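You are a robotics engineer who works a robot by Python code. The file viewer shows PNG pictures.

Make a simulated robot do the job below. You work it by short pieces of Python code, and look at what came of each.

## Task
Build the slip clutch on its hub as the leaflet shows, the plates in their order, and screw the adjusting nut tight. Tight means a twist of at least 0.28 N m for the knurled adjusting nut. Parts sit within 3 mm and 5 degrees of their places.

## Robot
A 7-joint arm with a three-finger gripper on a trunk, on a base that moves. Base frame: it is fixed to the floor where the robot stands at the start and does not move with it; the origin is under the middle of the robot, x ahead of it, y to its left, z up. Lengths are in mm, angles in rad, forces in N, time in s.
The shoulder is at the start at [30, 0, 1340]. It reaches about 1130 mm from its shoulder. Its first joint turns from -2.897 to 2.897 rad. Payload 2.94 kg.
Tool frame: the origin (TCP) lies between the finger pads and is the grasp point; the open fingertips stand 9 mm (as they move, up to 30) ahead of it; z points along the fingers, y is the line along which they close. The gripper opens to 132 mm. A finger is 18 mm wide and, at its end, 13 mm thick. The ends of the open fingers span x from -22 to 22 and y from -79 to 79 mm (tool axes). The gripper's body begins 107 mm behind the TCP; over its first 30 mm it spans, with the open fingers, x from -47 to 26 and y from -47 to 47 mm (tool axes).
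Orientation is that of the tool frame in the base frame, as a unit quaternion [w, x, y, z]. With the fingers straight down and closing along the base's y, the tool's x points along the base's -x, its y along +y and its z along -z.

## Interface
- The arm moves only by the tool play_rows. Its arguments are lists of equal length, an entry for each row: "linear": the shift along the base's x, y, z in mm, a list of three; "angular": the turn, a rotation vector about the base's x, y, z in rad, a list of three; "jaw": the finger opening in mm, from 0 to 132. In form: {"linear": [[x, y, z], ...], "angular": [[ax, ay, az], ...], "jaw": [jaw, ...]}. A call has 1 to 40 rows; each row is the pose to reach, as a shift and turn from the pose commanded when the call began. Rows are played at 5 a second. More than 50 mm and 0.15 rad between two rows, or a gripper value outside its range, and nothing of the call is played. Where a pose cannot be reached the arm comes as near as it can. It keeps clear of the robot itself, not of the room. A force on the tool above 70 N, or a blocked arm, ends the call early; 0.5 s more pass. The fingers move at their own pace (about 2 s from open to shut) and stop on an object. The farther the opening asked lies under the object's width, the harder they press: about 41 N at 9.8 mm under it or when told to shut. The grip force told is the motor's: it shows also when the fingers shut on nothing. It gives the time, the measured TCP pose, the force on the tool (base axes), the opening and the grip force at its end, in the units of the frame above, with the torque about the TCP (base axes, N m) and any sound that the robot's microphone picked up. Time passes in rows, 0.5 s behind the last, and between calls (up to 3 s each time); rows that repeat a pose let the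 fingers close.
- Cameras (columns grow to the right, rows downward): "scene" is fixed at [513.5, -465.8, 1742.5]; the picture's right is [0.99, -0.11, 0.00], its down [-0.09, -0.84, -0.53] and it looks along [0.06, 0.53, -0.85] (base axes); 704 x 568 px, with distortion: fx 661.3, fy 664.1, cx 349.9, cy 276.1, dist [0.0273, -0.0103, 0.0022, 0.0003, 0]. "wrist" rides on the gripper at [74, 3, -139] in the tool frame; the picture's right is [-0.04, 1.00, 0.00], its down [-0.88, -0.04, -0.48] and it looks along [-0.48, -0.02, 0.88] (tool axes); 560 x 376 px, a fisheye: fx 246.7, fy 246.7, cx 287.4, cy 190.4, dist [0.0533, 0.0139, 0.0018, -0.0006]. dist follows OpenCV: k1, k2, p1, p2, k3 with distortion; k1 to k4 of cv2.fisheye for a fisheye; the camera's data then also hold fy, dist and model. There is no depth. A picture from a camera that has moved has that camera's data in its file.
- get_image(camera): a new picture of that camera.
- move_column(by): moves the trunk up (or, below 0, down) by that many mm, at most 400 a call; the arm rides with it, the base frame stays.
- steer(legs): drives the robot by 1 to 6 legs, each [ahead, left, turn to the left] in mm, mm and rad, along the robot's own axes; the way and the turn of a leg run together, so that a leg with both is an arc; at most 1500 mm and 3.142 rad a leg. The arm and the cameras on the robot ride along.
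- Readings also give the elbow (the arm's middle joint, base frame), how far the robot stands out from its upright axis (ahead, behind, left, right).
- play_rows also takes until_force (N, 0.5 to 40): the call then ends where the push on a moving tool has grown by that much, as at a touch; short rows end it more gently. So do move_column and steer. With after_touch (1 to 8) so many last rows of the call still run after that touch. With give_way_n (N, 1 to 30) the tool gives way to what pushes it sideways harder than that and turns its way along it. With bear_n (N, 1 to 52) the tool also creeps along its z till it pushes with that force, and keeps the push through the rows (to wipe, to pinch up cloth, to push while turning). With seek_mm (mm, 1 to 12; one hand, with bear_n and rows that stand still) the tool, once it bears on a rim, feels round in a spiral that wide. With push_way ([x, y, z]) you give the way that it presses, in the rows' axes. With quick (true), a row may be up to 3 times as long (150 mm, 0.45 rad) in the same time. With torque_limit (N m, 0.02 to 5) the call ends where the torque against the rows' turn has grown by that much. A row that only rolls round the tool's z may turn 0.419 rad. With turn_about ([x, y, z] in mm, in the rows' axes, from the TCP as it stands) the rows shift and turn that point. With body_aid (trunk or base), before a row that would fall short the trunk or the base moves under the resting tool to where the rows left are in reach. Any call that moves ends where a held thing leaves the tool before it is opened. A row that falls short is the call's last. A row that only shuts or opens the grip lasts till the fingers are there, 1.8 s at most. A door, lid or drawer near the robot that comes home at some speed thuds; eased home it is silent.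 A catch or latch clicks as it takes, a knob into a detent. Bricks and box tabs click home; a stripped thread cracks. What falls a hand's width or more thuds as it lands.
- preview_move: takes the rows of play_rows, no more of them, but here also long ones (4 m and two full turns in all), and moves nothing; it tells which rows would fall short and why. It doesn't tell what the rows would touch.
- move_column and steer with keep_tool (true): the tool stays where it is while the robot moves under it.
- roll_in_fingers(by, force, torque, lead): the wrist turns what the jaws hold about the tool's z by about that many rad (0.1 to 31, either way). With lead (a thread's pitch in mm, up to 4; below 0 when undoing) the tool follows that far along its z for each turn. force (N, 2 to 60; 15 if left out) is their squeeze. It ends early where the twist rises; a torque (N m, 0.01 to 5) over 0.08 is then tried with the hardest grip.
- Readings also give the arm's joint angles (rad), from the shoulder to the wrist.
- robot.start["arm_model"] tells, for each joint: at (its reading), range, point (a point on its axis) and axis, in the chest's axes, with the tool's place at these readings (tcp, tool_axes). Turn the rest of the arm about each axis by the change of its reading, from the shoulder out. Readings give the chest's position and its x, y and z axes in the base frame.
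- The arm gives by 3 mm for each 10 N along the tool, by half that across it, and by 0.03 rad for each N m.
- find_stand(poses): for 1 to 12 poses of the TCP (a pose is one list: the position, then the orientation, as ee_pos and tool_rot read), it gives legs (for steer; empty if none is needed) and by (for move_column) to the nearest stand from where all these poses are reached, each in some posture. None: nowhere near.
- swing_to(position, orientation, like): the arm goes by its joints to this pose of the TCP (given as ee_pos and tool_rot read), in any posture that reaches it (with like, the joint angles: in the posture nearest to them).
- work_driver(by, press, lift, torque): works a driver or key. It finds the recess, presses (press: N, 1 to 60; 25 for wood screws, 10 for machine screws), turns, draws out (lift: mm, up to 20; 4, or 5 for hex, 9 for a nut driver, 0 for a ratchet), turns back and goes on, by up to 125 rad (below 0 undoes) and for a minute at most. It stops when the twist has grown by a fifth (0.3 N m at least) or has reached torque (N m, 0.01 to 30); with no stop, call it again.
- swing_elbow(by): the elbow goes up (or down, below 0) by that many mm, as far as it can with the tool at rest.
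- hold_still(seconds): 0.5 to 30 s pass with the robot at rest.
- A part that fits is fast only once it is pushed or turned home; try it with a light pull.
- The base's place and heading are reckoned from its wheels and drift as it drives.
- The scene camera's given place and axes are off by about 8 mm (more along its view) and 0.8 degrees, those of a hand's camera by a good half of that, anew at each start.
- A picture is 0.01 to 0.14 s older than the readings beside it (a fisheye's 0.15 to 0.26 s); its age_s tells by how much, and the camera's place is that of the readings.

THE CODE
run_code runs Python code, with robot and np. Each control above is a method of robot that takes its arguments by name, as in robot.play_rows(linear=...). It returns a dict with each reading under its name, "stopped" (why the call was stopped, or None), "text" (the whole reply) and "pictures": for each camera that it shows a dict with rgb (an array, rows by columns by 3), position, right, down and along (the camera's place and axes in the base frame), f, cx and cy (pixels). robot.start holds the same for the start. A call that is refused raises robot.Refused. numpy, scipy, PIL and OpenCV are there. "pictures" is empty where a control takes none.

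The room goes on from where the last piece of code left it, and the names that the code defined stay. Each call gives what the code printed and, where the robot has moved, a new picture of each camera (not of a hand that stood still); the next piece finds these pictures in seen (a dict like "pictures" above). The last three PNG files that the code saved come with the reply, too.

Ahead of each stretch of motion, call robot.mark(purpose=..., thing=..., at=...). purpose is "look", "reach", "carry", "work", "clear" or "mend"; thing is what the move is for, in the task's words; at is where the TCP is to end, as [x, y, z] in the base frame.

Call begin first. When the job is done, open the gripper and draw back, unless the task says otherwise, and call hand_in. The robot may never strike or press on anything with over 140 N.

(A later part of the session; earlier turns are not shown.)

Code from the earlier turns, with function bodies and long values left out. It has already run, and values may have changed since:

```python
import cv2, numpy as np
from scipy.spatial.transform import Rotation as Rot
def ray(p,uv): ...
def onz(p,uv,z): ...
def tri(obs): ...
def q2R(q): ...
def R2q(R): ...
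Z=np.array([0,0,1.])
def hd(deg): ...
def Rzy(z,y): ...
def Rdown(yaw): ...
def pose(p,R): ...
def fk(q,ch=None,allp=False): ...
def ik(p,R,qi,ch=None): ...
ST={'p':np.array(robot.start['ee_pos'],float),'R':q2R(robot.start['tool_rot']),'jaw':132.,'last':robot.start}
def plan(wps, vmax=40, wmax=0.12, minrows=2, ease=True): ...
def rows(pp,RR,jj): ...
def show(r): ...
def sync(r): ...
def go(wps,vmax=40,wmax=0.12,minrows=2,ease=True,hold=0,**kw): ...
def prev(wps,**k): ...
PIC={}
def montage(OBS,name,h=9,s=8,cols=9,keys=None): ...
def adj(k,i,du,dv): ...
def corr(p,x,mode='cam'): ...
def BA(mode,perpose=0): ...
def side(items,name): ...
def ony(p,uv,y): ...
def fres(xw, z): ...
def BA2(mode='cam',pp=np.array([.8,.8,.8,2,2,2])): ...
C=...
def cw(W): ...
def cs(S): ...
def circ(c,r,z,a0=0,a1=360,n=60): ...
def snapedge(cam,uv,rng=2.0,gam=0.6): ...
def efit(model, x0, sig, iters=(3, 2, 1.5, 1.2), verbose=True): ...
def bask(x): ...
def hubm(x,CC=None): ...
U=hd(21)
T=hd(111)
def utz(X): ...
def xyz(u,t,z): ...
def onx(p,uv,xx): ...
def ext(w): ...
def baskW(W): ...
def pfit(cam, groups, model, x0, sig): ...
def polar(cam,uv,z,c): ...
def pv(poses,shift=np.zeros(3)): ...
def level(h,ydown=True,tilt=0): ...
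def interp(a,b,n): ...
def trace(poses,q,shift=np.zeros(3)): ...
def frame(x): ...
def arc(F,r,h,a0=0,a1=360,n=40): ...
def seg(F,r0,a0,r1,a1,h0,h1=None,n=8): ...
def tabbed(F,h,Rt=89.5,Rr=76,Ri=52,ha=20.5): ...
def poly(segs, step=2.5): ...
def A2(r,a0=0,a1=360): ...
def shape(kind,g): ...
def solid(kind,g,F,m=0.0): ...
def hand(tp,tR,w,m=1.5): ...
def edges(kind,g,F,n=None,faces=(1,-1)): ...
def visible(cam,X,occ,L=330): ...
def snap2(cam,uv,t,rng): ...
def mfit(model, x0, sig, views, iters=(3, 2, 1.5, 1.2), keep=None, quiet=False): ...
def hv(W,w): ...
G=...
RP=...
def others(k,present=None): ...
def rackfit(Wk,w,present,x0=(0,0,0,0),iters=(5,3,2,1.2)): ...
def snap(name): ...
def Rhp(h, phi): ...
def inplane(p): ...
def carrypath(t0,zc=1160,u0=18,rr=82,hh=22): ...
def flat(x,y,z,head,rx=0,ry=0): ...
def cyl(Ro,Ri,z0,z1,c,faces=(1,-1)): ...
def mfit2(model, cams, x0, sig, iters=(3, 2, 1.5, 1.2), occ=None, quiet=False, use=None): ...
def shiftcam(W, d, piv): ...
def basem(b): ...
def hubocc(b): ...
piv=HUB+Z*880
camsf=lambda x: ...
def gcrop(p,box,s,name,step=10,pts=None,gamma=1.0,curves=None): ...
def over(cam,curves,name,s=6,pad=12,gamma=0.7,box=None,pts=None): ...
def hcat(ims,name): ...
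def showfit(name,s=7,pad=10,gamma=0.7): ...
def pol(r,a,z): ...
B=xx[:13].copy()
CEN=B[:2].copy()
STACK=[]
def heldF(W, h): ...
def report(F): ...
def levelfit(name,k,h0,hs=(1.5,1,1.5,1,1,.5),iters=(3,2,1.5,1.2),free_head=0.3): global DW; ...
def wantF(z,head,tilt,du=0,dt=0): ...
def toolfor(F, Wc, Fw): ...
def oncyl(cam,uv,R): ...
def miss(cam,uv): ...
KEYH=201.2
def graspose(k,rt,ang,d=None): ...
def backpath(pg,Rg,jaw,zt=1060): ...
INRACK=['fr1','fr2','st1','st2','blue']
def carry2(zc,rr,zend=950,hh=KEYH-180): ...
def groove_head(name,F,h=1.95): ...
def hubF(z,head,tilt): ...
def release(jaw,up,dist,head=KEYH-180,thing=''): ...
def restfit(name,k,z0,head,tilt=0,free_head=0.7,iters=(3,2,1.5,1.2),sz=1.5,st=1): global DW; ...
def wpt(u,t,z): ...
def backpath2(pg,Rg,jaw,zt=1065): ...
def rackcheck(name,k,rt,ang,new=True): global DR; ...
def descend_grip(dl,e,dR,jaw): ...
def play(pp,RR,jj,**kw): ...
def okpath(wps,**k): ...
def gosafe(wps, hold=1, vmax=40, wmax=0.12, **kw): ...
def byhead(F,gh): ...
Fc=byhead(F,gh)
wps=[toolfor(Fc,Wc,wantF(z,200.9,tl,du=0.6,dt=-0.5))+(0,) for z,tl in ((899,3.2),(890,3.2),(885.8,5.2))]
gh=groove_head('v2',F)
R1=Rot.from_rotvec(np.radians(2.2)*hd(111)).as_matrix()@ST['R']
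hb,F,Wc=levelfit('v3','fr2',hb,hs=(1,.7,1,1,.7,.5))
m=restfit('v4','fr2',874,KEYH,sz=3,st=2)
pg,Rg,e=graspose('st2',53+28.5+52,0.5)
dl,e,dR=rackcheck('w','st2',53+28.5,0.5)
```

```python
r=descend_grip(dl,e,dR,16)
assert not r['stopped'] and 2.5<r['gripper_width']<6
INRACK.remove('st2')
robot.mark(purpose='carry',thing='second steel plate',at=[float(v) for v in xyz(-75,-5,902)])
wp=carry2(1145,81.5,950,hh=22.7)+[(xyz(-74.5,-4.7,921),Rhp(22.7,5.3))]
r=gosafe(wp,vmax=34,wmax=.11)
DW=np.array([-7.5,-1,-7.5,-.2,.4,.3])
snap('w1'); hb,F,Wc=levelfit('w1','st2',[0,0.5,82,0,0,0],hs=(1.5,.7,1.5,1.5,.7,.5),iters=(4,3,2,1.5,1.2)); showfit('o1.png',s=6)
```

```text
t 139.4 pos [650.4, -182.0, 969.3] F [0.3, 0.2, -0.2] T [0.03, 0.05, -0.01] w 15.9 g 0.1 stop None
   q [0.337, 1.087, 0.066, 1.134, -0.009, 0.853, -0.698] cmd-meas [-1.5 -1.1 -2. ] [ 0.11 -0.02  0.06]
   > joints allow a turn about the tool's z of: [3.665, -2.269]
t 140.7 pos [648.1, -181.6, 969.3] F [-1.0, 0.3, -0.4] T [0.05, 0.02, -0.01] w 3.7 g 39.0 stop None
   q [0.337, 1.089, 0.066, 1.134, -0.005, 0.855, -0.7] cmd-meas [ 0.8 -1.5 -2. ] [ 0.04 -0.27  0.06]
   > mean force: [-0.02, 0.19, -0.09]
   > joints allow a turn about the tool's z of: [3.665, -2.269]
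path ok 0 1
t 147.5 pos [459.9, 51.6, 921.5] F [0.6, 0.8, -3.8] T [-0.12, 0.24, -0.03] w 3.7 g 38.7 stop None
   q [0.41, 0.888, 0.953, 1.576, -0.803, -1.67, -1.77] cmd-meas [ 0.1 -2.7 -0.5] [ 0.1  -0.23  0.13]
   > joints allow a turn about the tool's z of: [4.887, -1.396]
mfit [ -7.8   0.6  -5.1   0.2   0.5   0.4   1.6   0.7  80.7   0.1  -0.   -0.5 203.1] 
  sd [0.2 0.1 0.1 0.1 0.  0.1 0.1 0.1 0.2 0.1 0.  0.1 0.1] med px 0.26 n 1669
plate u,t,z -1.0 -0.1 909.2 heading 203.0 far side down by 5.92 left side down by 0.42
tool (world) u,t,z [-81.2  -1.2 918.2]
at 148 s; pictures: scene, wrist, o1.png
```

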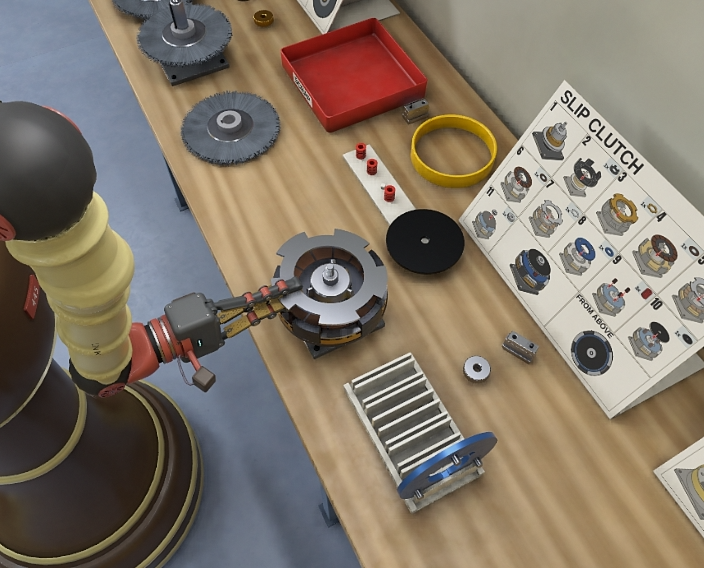

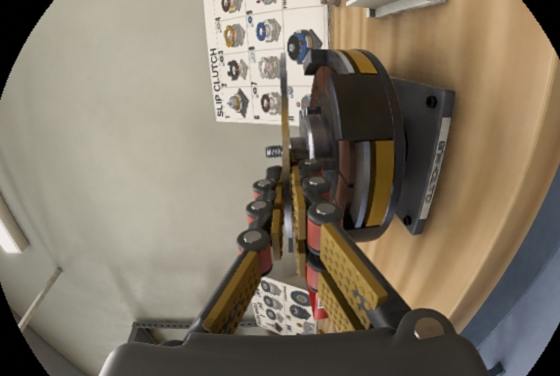

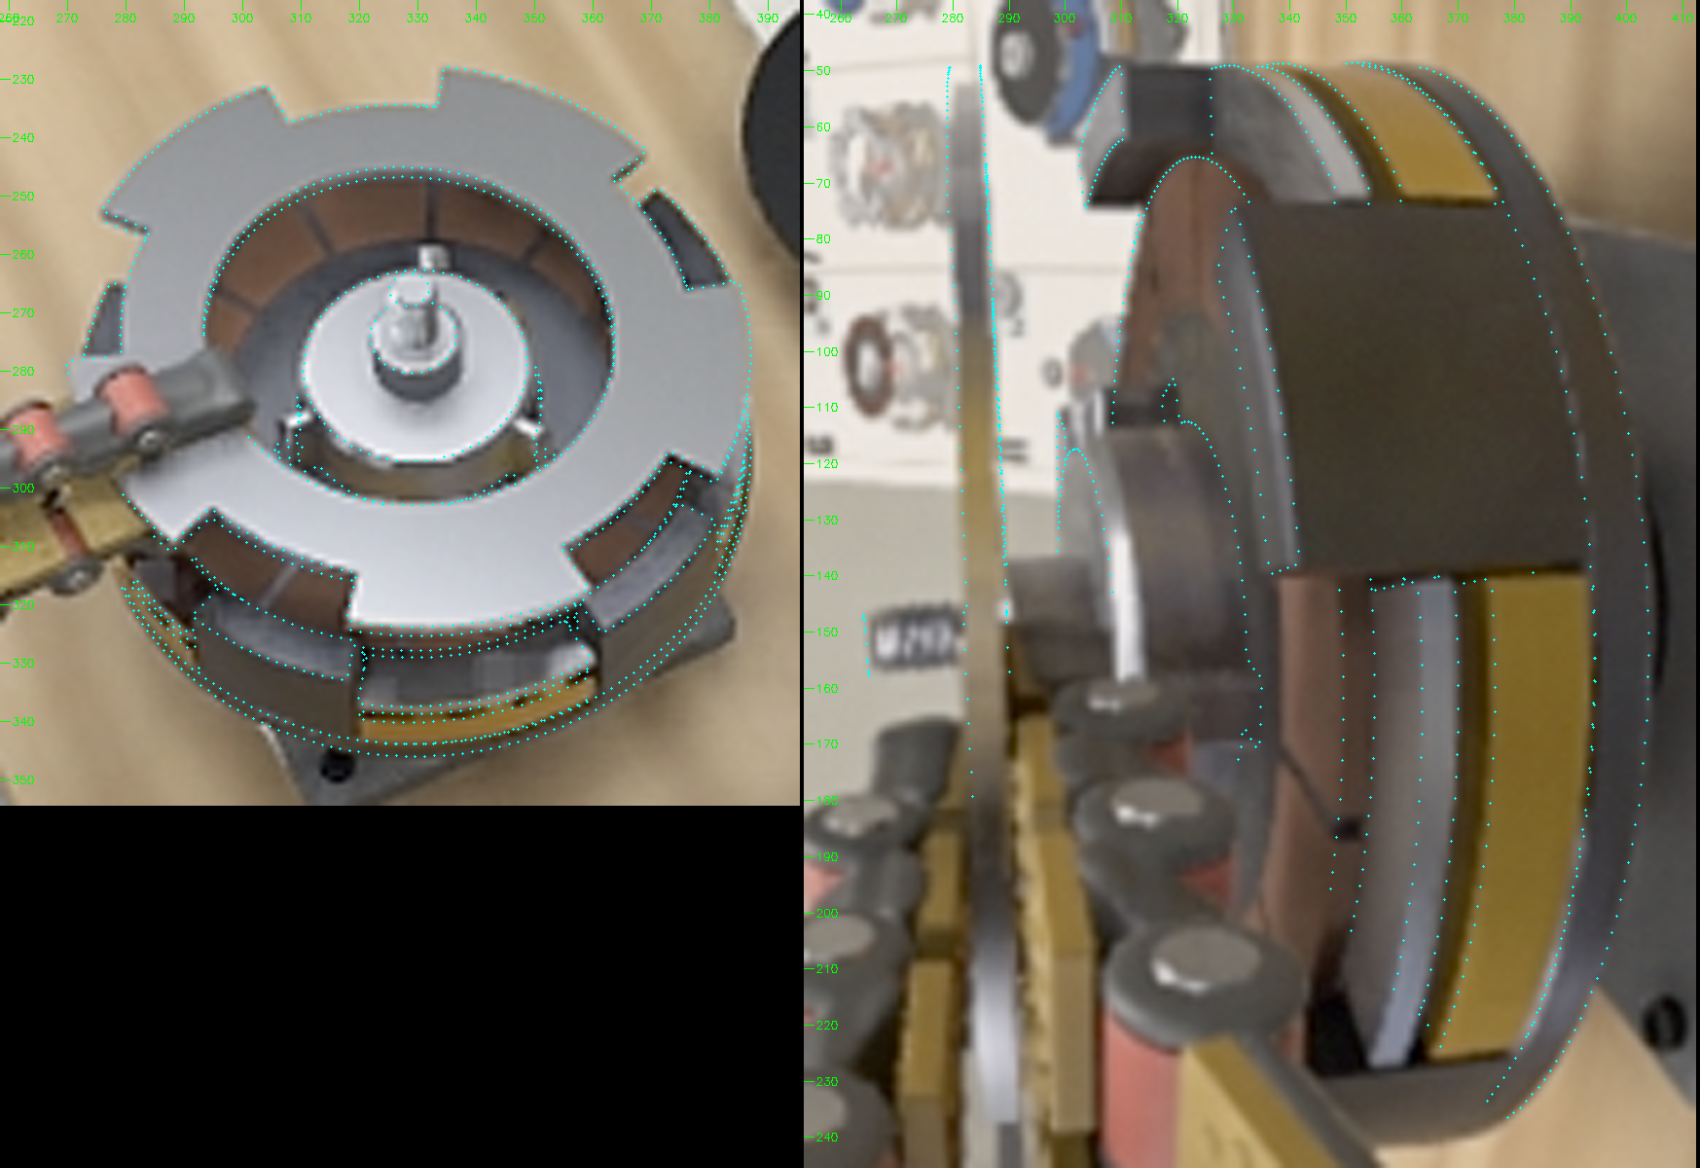

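```python
wps=[toolfor(F,Wc,wantF(z,203.1,5.8,du=0.9,dt=-0.2))+(0,) for z in (901,885.5)]
r=go(wps,vmax=4.5,until_force=4)
snap('w2'); hb,F,Wc=levelfit('w2','st2',[0,0.5,81.5,0,0,0],hs=(.7,.7,1,1,.7,.5)); showfit('o1.png',s=6)
```

```text
t 149.6 pos [461.8, 51.4, 903.2] F [0.1, 0.1, -0.5] T [-0.15, 0.3, 0.03] w 3.7 g 38.7 stop stopped in row 8: the force on the tool changed by as much as was asked; the commanded pose now lies on the row's line, as far along as the tool got
   q [0.405, 0.942, 0.953, 1.522, -0.801, -1.677, -1.761] cmd-meas [ 0.  -2.1 -6.1] [-0.13 -0.26  0.1 ]
   > joints allow a turn about the tool's z of: [4.887, -1.222]
   > stopped in row 8: the force on the tool changed by as much as was asked; the commanded pose now lies on the row's line, as far along as the tool got
mfit [ -9.1  -1.9  -6.7  -0.4   1.2   0.4  -0.8   0.1  82.9   0.2  -0.1   0.1 203.1] 
  sd [0.3 0.2 0.1 0.1 0.1 0.1 0.1 0.1 0.3 0.1 0.1 0.1 0.1] med px 0.24 n 1456
plate u,t,z 1.4 0.7 888.9 heading 203.2 far side down by 6.41 left side down by -0.38
tool (world) u,t,z [-80.9  -3.  898.2]
at 150 s; pictures: scene, wrist, o1.png
```

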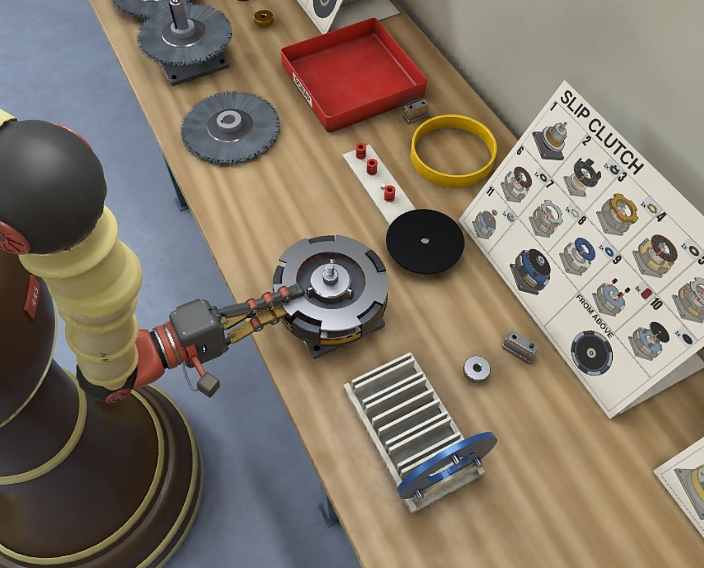

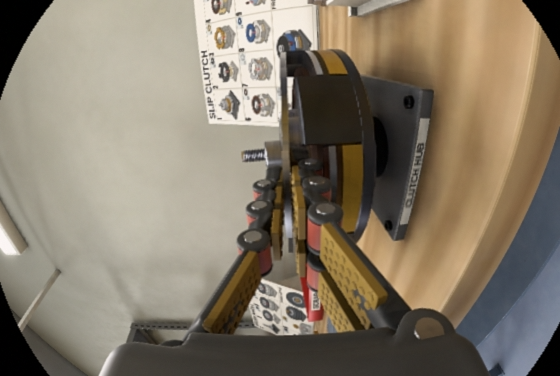

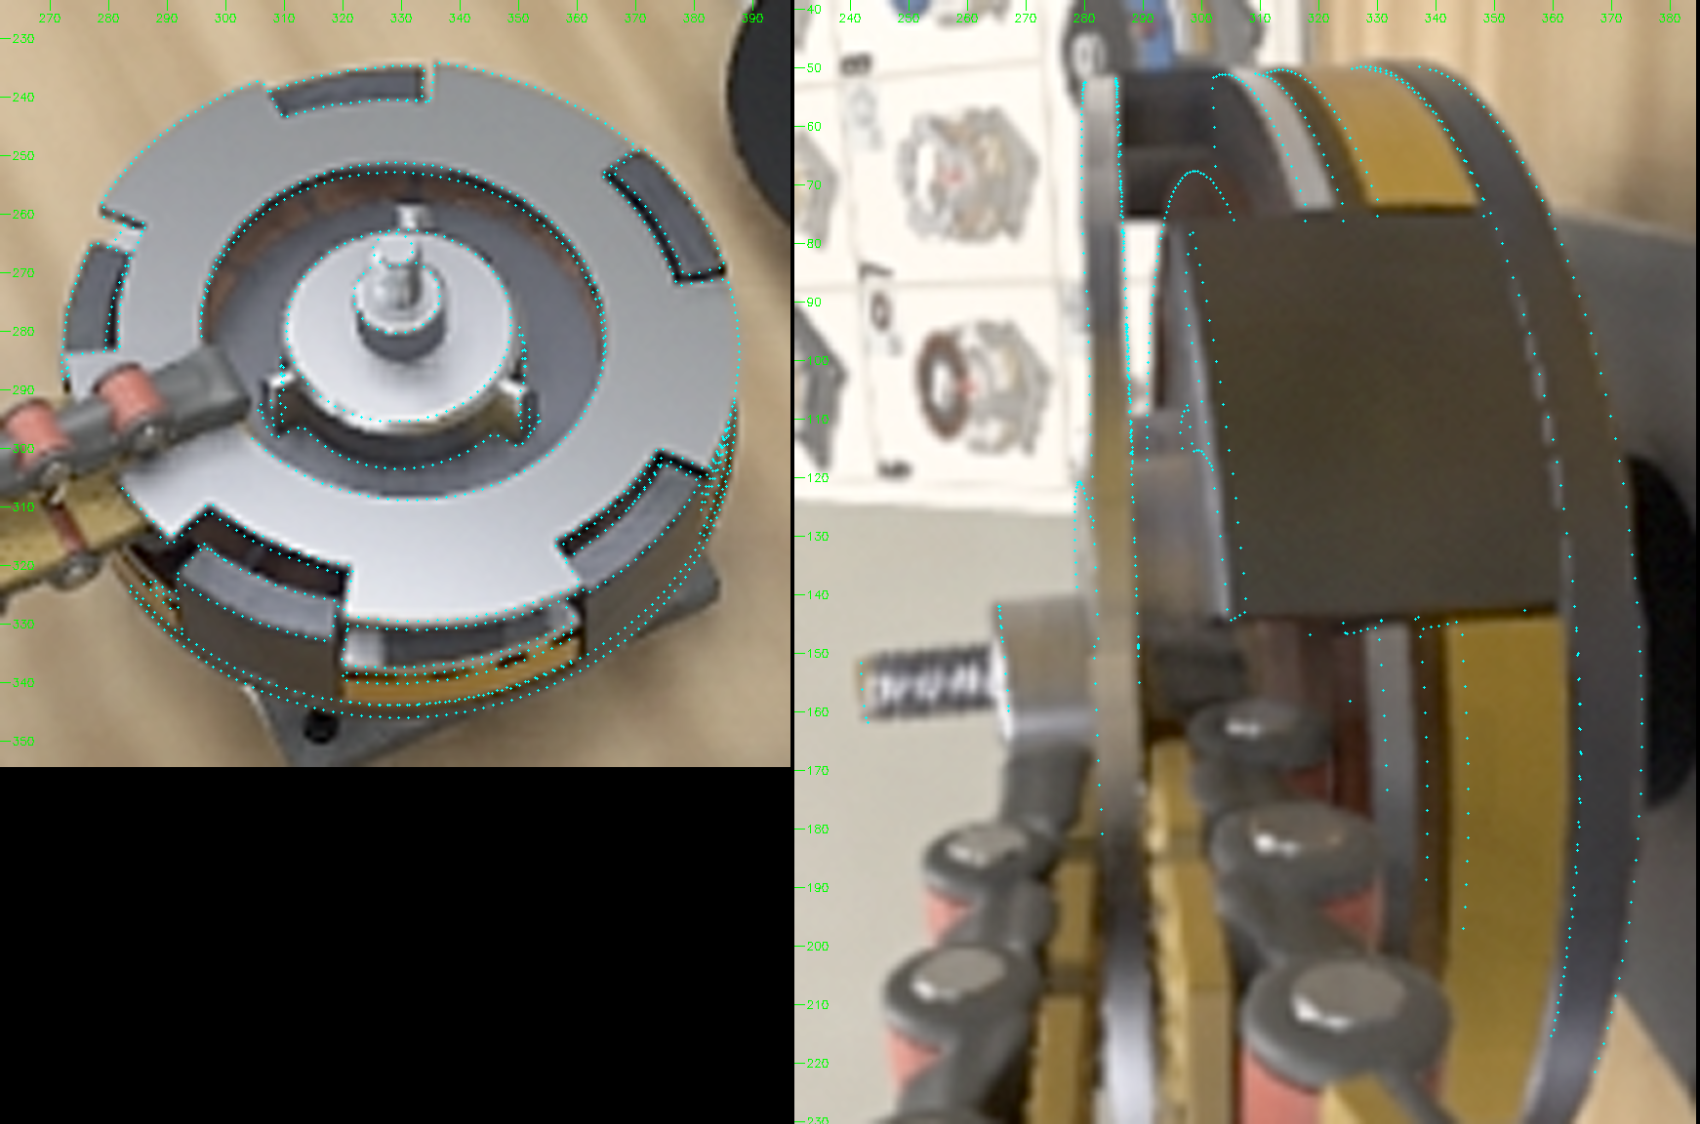

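```python
r=release(9,2,56,head=23,thing='second steel plate')
DW=np.array([-8,-1,-6.5,-.2,.4,.5])
snap('w3'); m=restfit('w3','st2',878,203,sz=3,st=2); showfit('o1.png',s=6)
gcrop(PIC['w3'][1],(385,420,510,520),10,'o2.png',gamma=.7)
```

```text
t 152.4 pos [410.7, 28.6, 907.1] F [-0.1, 0.2, -0.1] T [0.02, -0.02, -0.02] w 8.1 g 0.0 stop None
   q [0.553, 0.927, 1.005, 1.552, -0.951, -1.688, -1.847] cmd-meas [-0.4  0.9 -1.9] [-0.07  0.34 -0.11]
   > joints allow a turn about the tool's z of: [4.887, -1.222]
mfit [ -6.9  -1.1  -7.6   0.3   0.3   0.5  -1.8   1.9 878.9 203.2   1.6   4.7 203.2] 
  sd [0.5 0.2 0.1 0.1 0.1 0.2 0.1 0.1 0.1 0.1 0.1 0.1 0.1] med px 0.27 n 1599
plate u,t,z -1.0 2.4 878.9 heading 203.3 far side down by 3.85 left side down by -3.15
tool (world) u,t,z [-134.7   -5.9  898.3]
at 152 s; pictures: scene, wrist, o1.png, o2.png
```

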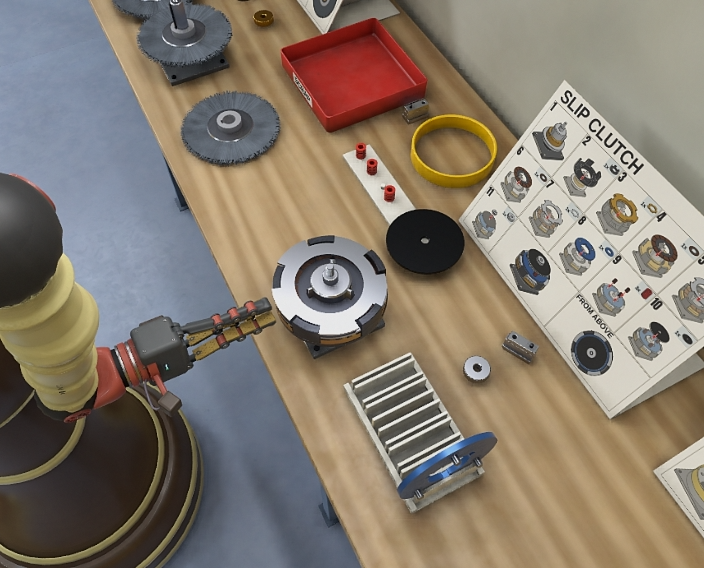

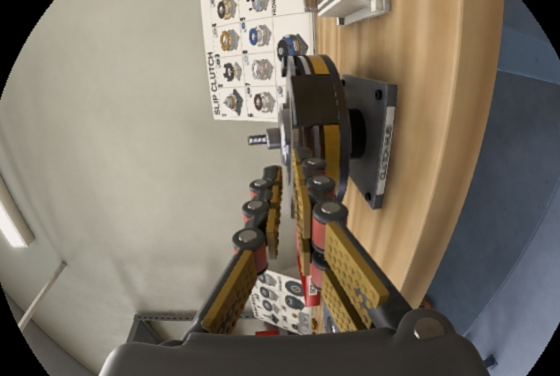

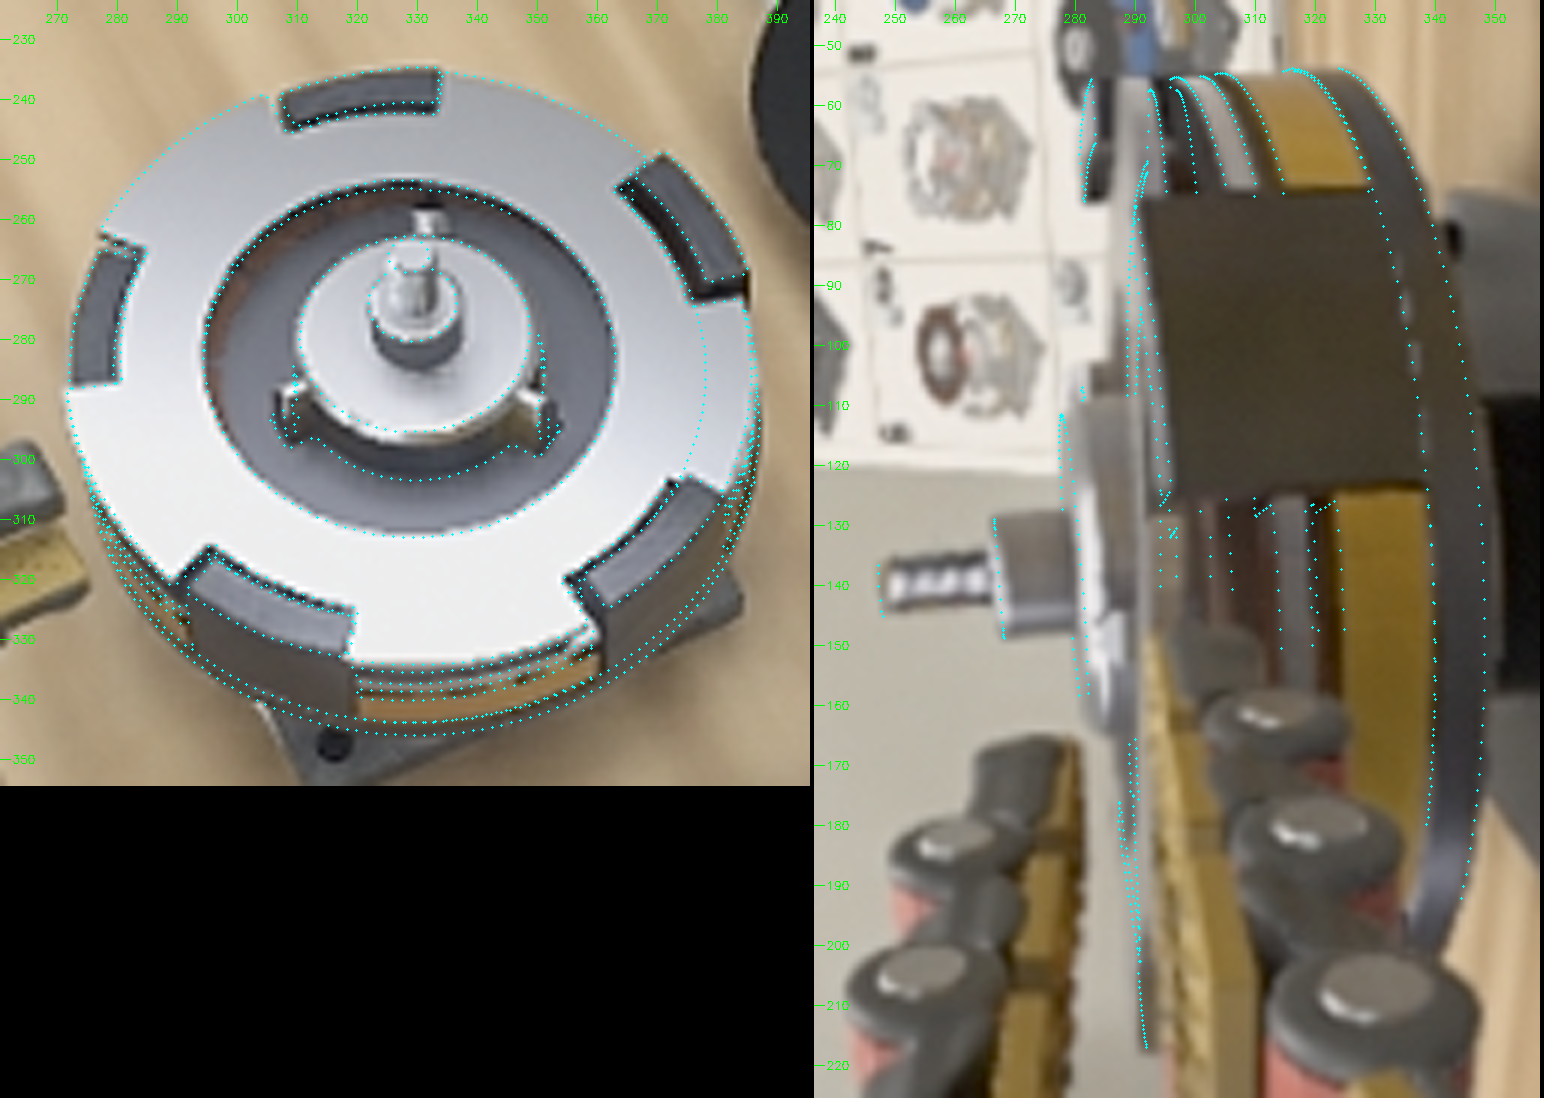

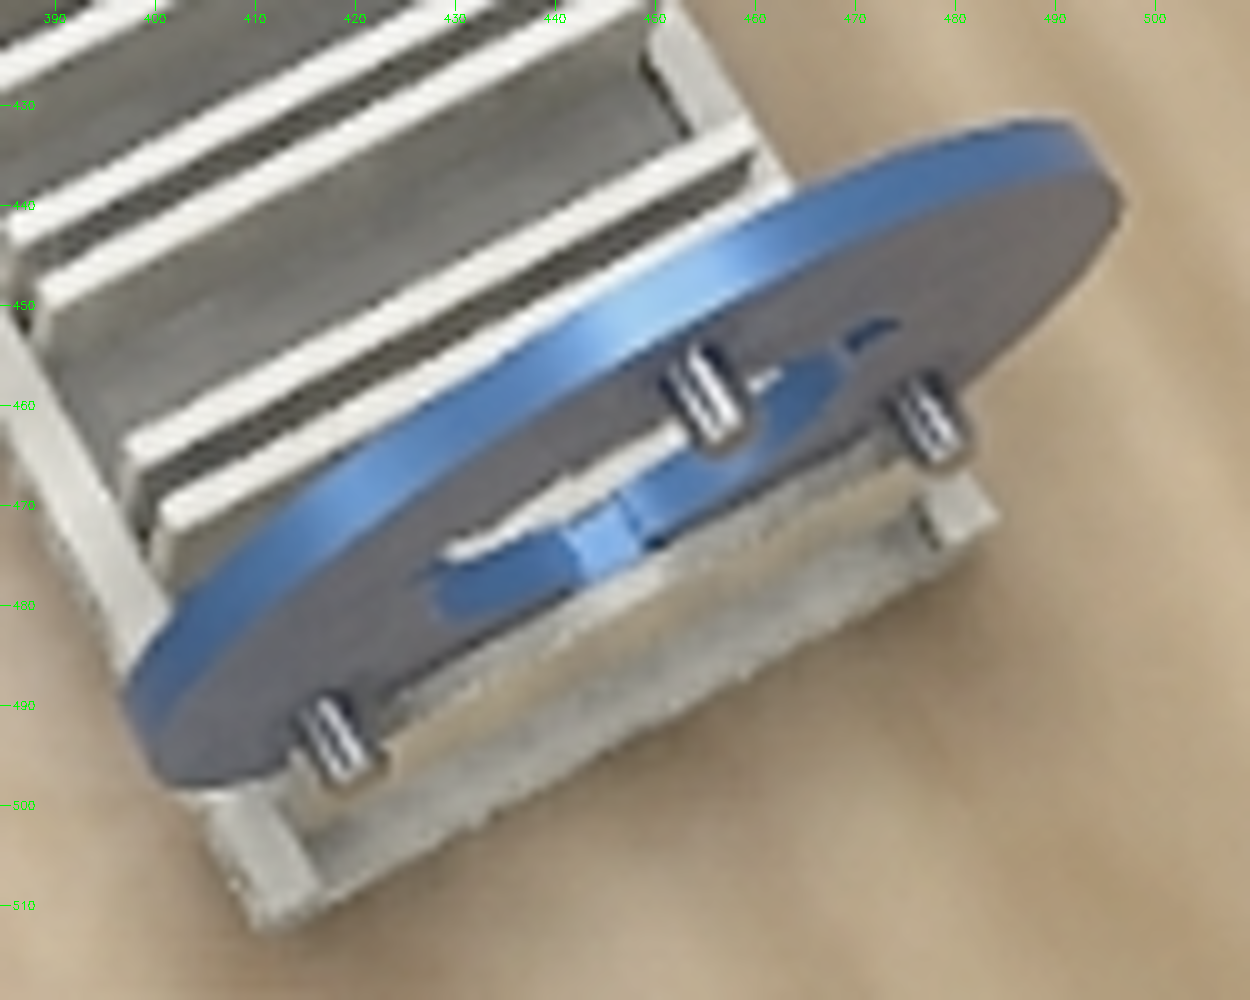

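```python
def restfit(name,k,z0,head,tilt=0,free_head=0.7,iters=(3,2,1.5,1.2),sz=1.5,st=1,c0=(0.4,-0.6)):
    W=cw(PIC[name][0]);S=cs(PIC[name][1]); w=PIC[name][0]['w']; t0=tilt*T
    def cams(x): return [S,shiftcam(W,x[:6],piv)]
    def model(x):
        b=B.copy(); b[2]=x[12]
        return basem(b)+STACK+[(G[k][0],G[k][1],flat(CEN[0]+x[6],CEN[1]+x[7],x[8],x[9],x[10],x[11]))]
    x=mfit2(model,cams,np.r_[DW,c0[0],c0[1],z0,head,t0[0],t0[1],B[2]],np.r_[2,2,2,.3,.3,.3,2,2,sz,2,st,st,free_head],iters=iters,occ=lambda x:[hubocc(B)+[hv(cams(x)[1],w)]]*2)
    m=model(x)[-1]; report(m[2]); B[2]=x[12]; restfit.Wc=cams(x)[1]; print('tool (world) u,t,z',((restfit.Wc['tp']-np.r_[CEN,0])@np.c_[U,T,Z]).round(1)); return m
m=restfit('w3','st2',884,203,tilt=4.5,sz=3,st=2,c0=(-2.3,-1)); showfit('o1.png',s=7)
```

```text
mfit [ -6.7  -1.   -7.5   0.5   0.4   0.4  -1.7  -0.4 883.  203.1   0.3   4.2 203.2] 
  sd [0.4 0.2 0.1 0.1 0.1 0.1 0.1 0.1 0.1 0.1 0.1 0.1 0.1] med px 0.26 n 1726
plate u,t,z -1.8 0.2 883.0 heading 203.1 far side down by 3.83 left side down by -1.81
tool (world) u,t,z [-134.4   -5.7  898.5]
at 152 s; pictures: o1.png
```

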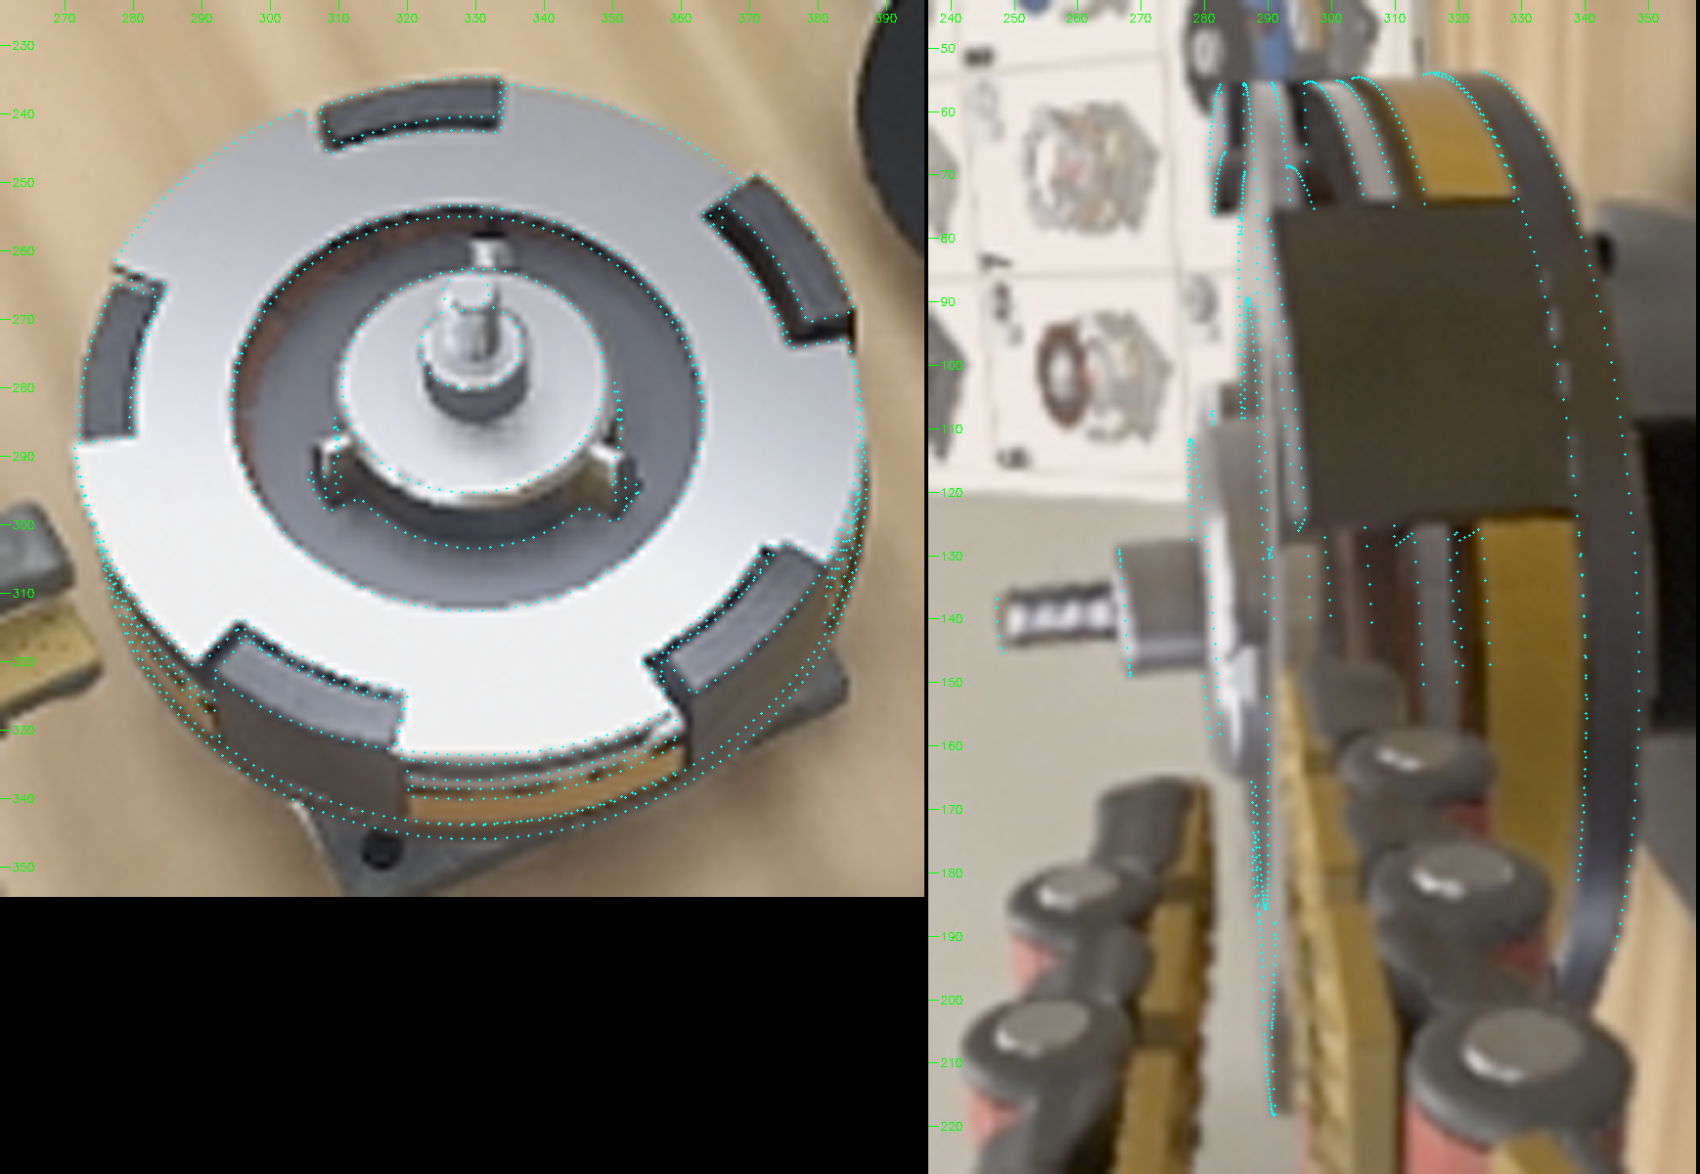

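```python
p=ST['p'].copy(); R=ST['R']; f=hd(23)
robot.mark(purpose='mend',thing='second steel plate',at=[float(v) for v in p+17*f])
pp=[p+f*s-Z*0.3 for s in (6,11,14,15.7,17,17)]
r=play(pp,[R]*len(pp),[ST['jaw']]*len(pp),until_force=5)
snap('w4'); m=restfit('w4','st2',881,203,tilt=2,sz=4,st=3,iters=(4,3,2,1.2)); showfit('o1.png',s=7)
```

```text
t 154.3 pos [424.1, 34.5, 904.8] F [-0.6, -0.3, 1.4] T [-0.01, -0.03, -0.02] w 7.4 g 0.0 stop None
   q [0.506, 0.929, 0.995, 1.539, -0.904, -1.688, -1.822] cmd-meas [1.8 1.7 0.1] [-0.06  0.34  0.11]
   > joints allow a turn about the tool's z of: [4.887, -1.222]
mfit [ -5.6  -0.6  -8.8   0.1   0.4   0.4  -0.7   0.9 877.4 203.7  -0.    0.3 203.1] 
  sd [0.4 0.2 0.1 0.1 0.1 0.1 0.1 0.1 0.1 0.1 0.1 0.1 0.1] med px 0.24 n 1552
plate u,t,z -0.3 1.1 877.4 heading 203.7 far side down by 0.3 left side down by -0.11
tool (world) u,t,z [-117.1   -4.8  898. ]
at 154 s; pictures: scene, wrist, o1.png
```

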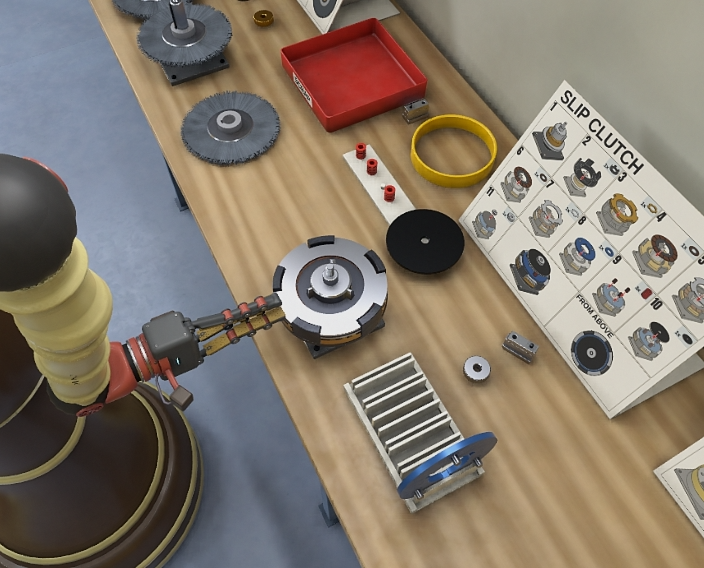

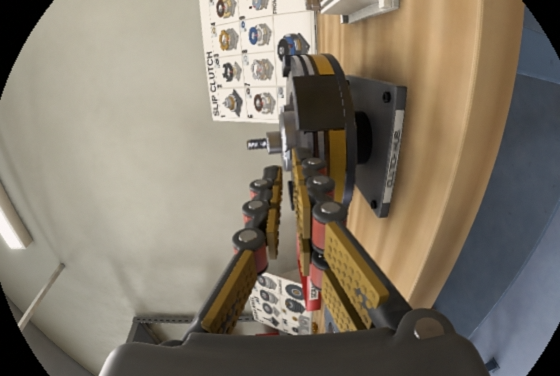

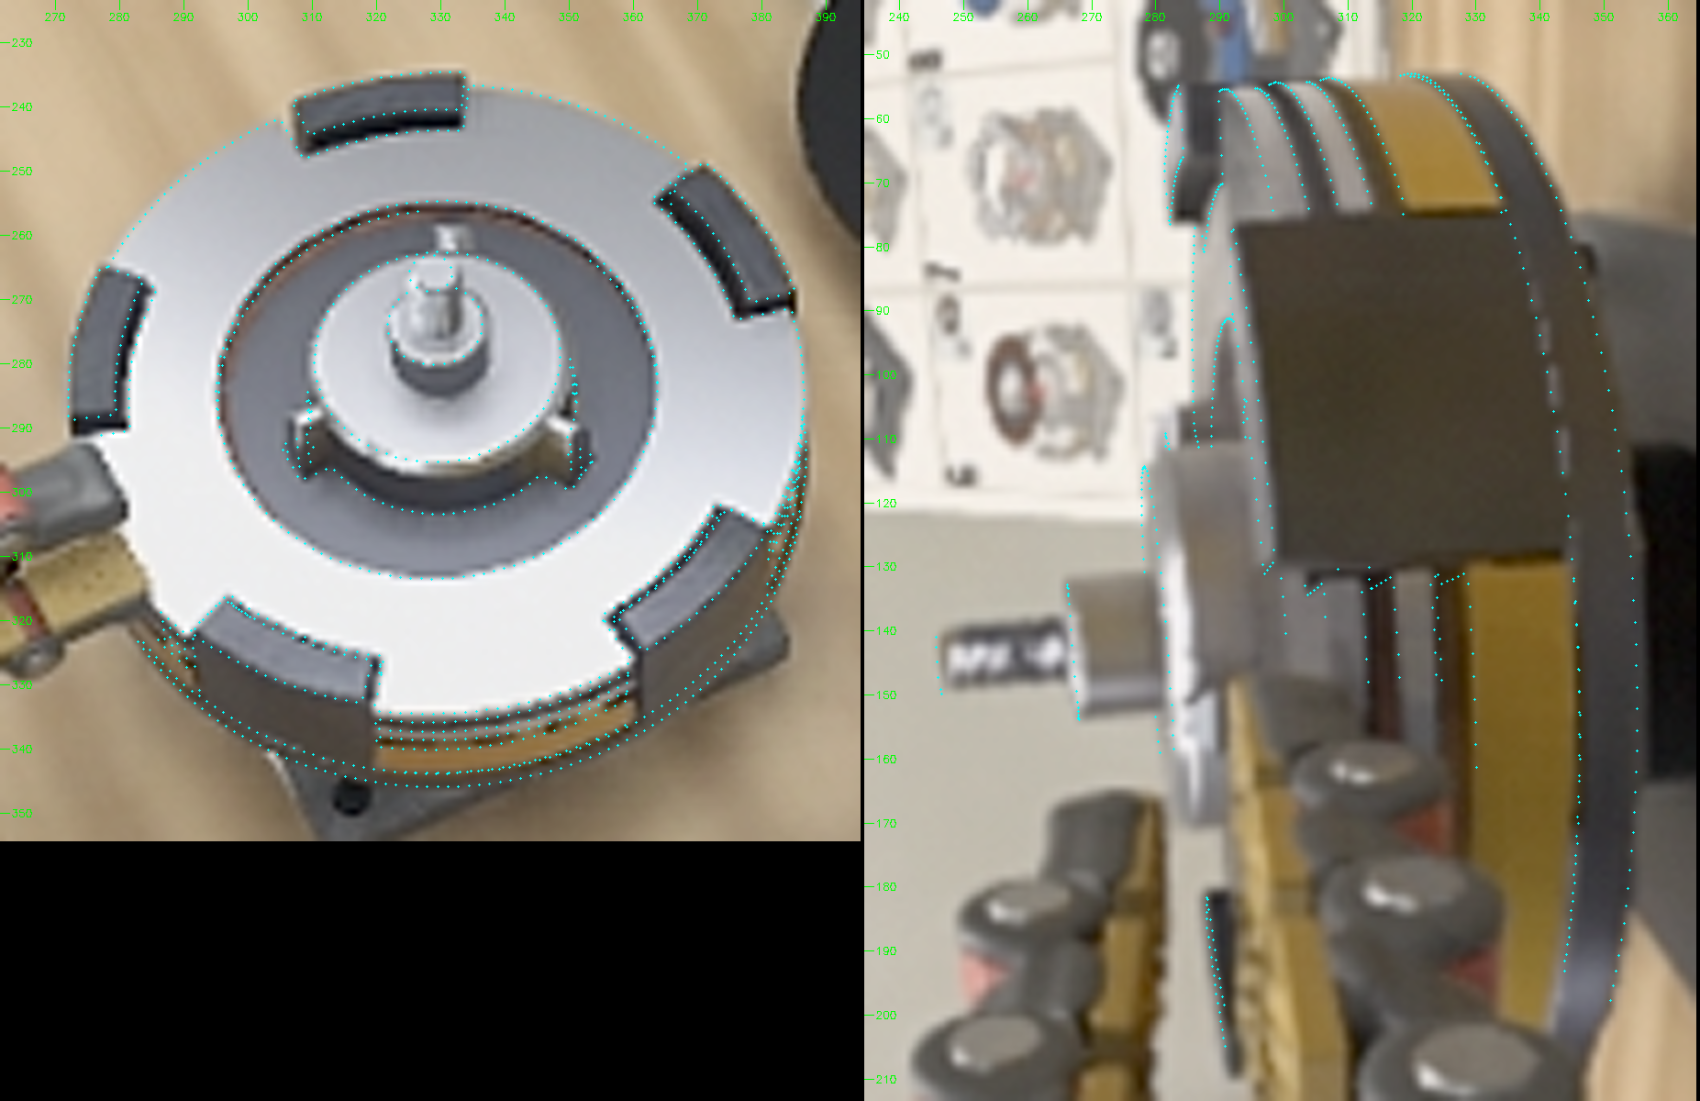

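```python
STACK.append(m)
Sb=cs(PIC['w4'][1])
x=mfit2(lambda x:[('key',[74.9,x[4],x[5],x[6],8.1],frame(np.r_[x[:3],RP['blue'][3:5],x[3]]))],lambda x:[Sb,C['a'],shiftcam(cw(PIC['t'][0]),np.r_[x[7:10],0,0,0],piv)],np.r_[RP['blue'][:3],60.5,32.8,41,5.5,-2.3,-2.3,0],[.5,.5,.5,3,.5,1,1,2,2,2],iters=(2,1.5,1.2),
   occ=lambda x:[[lambda X:X[...,2]<843],others('blue')+[lambda X:X[...,2]<843],[solid(*G['st2'],frame(RP['st2']),m=1),lambda X:X[...,2]<843]])
Fb=frame(np.r_[x[:3],RP['blue'][3:5],0])
def onplane(cam,uv,F,h):
    d=ray(cam,uv)[0]; n=F[1][:,2]; t=((F[0]+h*n-cam['position'])@n)/(d@n); L=(cam['position']+t*d-F[0])@F[1]; return round(np.hypot(*L[:2]),1),round(np.degrees(np.arctan2(L[1],L[0])),1)
for h in (12,14,16): print(h,[onplane(Sb,uv,Fb,h) for uv in ((456.7,463),(419.8,497.2),(479,464.3))])
RP['blue'][5]=x[3]
def Rroll(h,phi,roll): return Rhp(h,phi)@Rot.from_euler('z',roll,degrees=True).as_matrix()
DR=np.array([6,-1,5]); ang=-x[3]
pg,Rg,e=graspose('blue',122,ang); print(utz(pg),Rot.from_matrix(Rg@Rroll(21.2,90+ang,90).T).magnitude())
wpb=[(xyz(-140,-20,915),Rroll(23,8,4),20),(xyz(-150,-150,950),Rroll(21,18,42),20),(xyz(-135,-285,958),Rroll(21,27,82),20),(pg,Rg,20)]
pp,RR,jj=plan(wpb); print(okpath(wpb)); tr=trace(list(zip(pp,RR)),np.array(ST['last']['joint angles'])); print(tr[::3].round(2))
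print(min(fk(q[:7],allp=True)[2][5][2] for q in tr),utz(fk(tr[-1][:7],allp=True)[2][5]))
```

```text
mfit [  15.1 -324.3  875.5   60.1   33.1   41.     5.7   -2.1   -1.9   -0.6] 
  sd [0.1 0.  0.1 0.7 0.2 0.3 0.5 0.2 0.1 0.3] med px 0.11 n 731
12 [(np.float64(45.9), np.float64(-1.6)), (np.float64(59.1), np.float64(128.7)), (np.float64(58.3), np.float64(-124.1))]
14 [(np.float64(56.0), np.float64(1.4)), (np.float64(54.7), np.float64(118.2)), (np.float64(50.0), np.float64(-115.7))]
16 [(np.float64(66.2), np.float64(3.5)), (np.float64(52.4), np.float64(106.3)), (np.float64(43.2), np.float64(-104.2))]
[ -84.886 -325.739  941.985] 2.2798604839715524e-16
(True, 'every row is in reach')
[[ 0.56  0.96  0.99  1.52 -0.96 -1.65 -1.81  0.  ]
 [ 0.72  0.88  0.91  1.62 -1.06 -1.5  -1.49  0.  ]
 [ 0.78  0.83  0.78  1.67 -1.11 -1.35 -1.06  0.  ]
 [ 0.83  0.84  0.66  1.65 -1.18 -1.21 -0.62  0.  ]
 [ 0.85  0.88  0.53  1.6  -1.27 -1.09 -0.14  0.  ]
 [ 0.79  1.    0.39  1.46 -1.33 -0.97  0.31  0.  ]]
939.9521398640243 [-317.13  -326.515 1075.742]
at 154 s; pictures: scene, wrist
```

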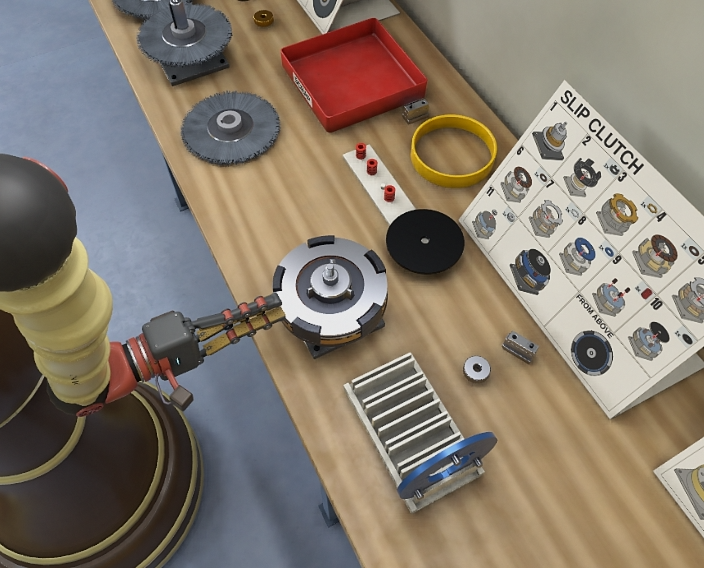

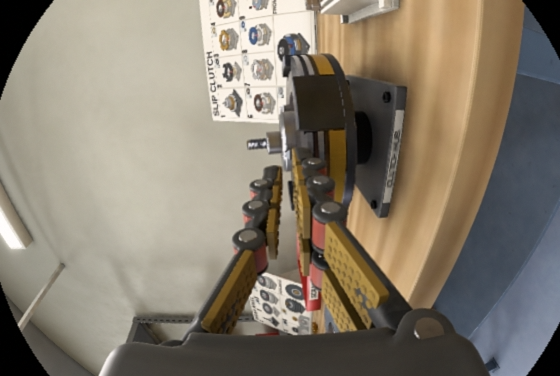

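```python
robot.mark(purpose='reach',thing='blue pressure plate',at=[float(v) for v in pg-48*e])
r=gosafe([(ST['p']-hd(23)*14+Z*5,ST['R'],12)]+wpb)
W,S=snap('x'); Wk=cw(W); best=None
for dt in (-5,-2,1,4):
  for dz in (2,6):
    xq=mfit2(lambda x:[(G['blue'][0],G['blue'][1],frame(np.r_[np.array(RP['blue'][:3])+x[:3],RP['blue'][3:]]))],lambda x:[Wk],[5,dt,dz],[4,5,4],iters=(3,2,1.2),occ=lambda x:[[hv(Wk,20),lambda X:X[...,2]<848]],quiet=True); print(xq.round(1),end=' ')
hcat([over(Wk,[mfit.vis[0][1]],None,s=5,pad=40),gcrop(S,(300,400,520,540),4,None,gamma=.7)],'o1.png'); print(utz(W['tp']))
```

```text
path ok 0 1
t 158.3 pos [563.2, -255.9, 942.7] F [0.2, -0.5, -0.4] T [0.02, -0.06, -0.02] w 19.4 g 0.0 stop None
   q [0.777, 0.946, 0.4, 1.475, -1.332, -0.944, 0.356] cmd-meas [ 2.2  1.4 -0.7] [0.08 0.01 0.34]
   > joints allow a turn about the tool's z of: [2.618, -3.491]
[11.5 -6.7  0.6] [14.7 -6.7 11.1] [ 5.7 -2.1 -2.3] [ 4.1 -1.9  2.1] [13.2  2.2  4.1] [13.7  2.2  4.2] [12.1  2.2  1.7] [13.9  2.2  4.3] [ -87.604 -324.902  942.693]
at 158 s; pictures: scene, wrist, o1.png
```

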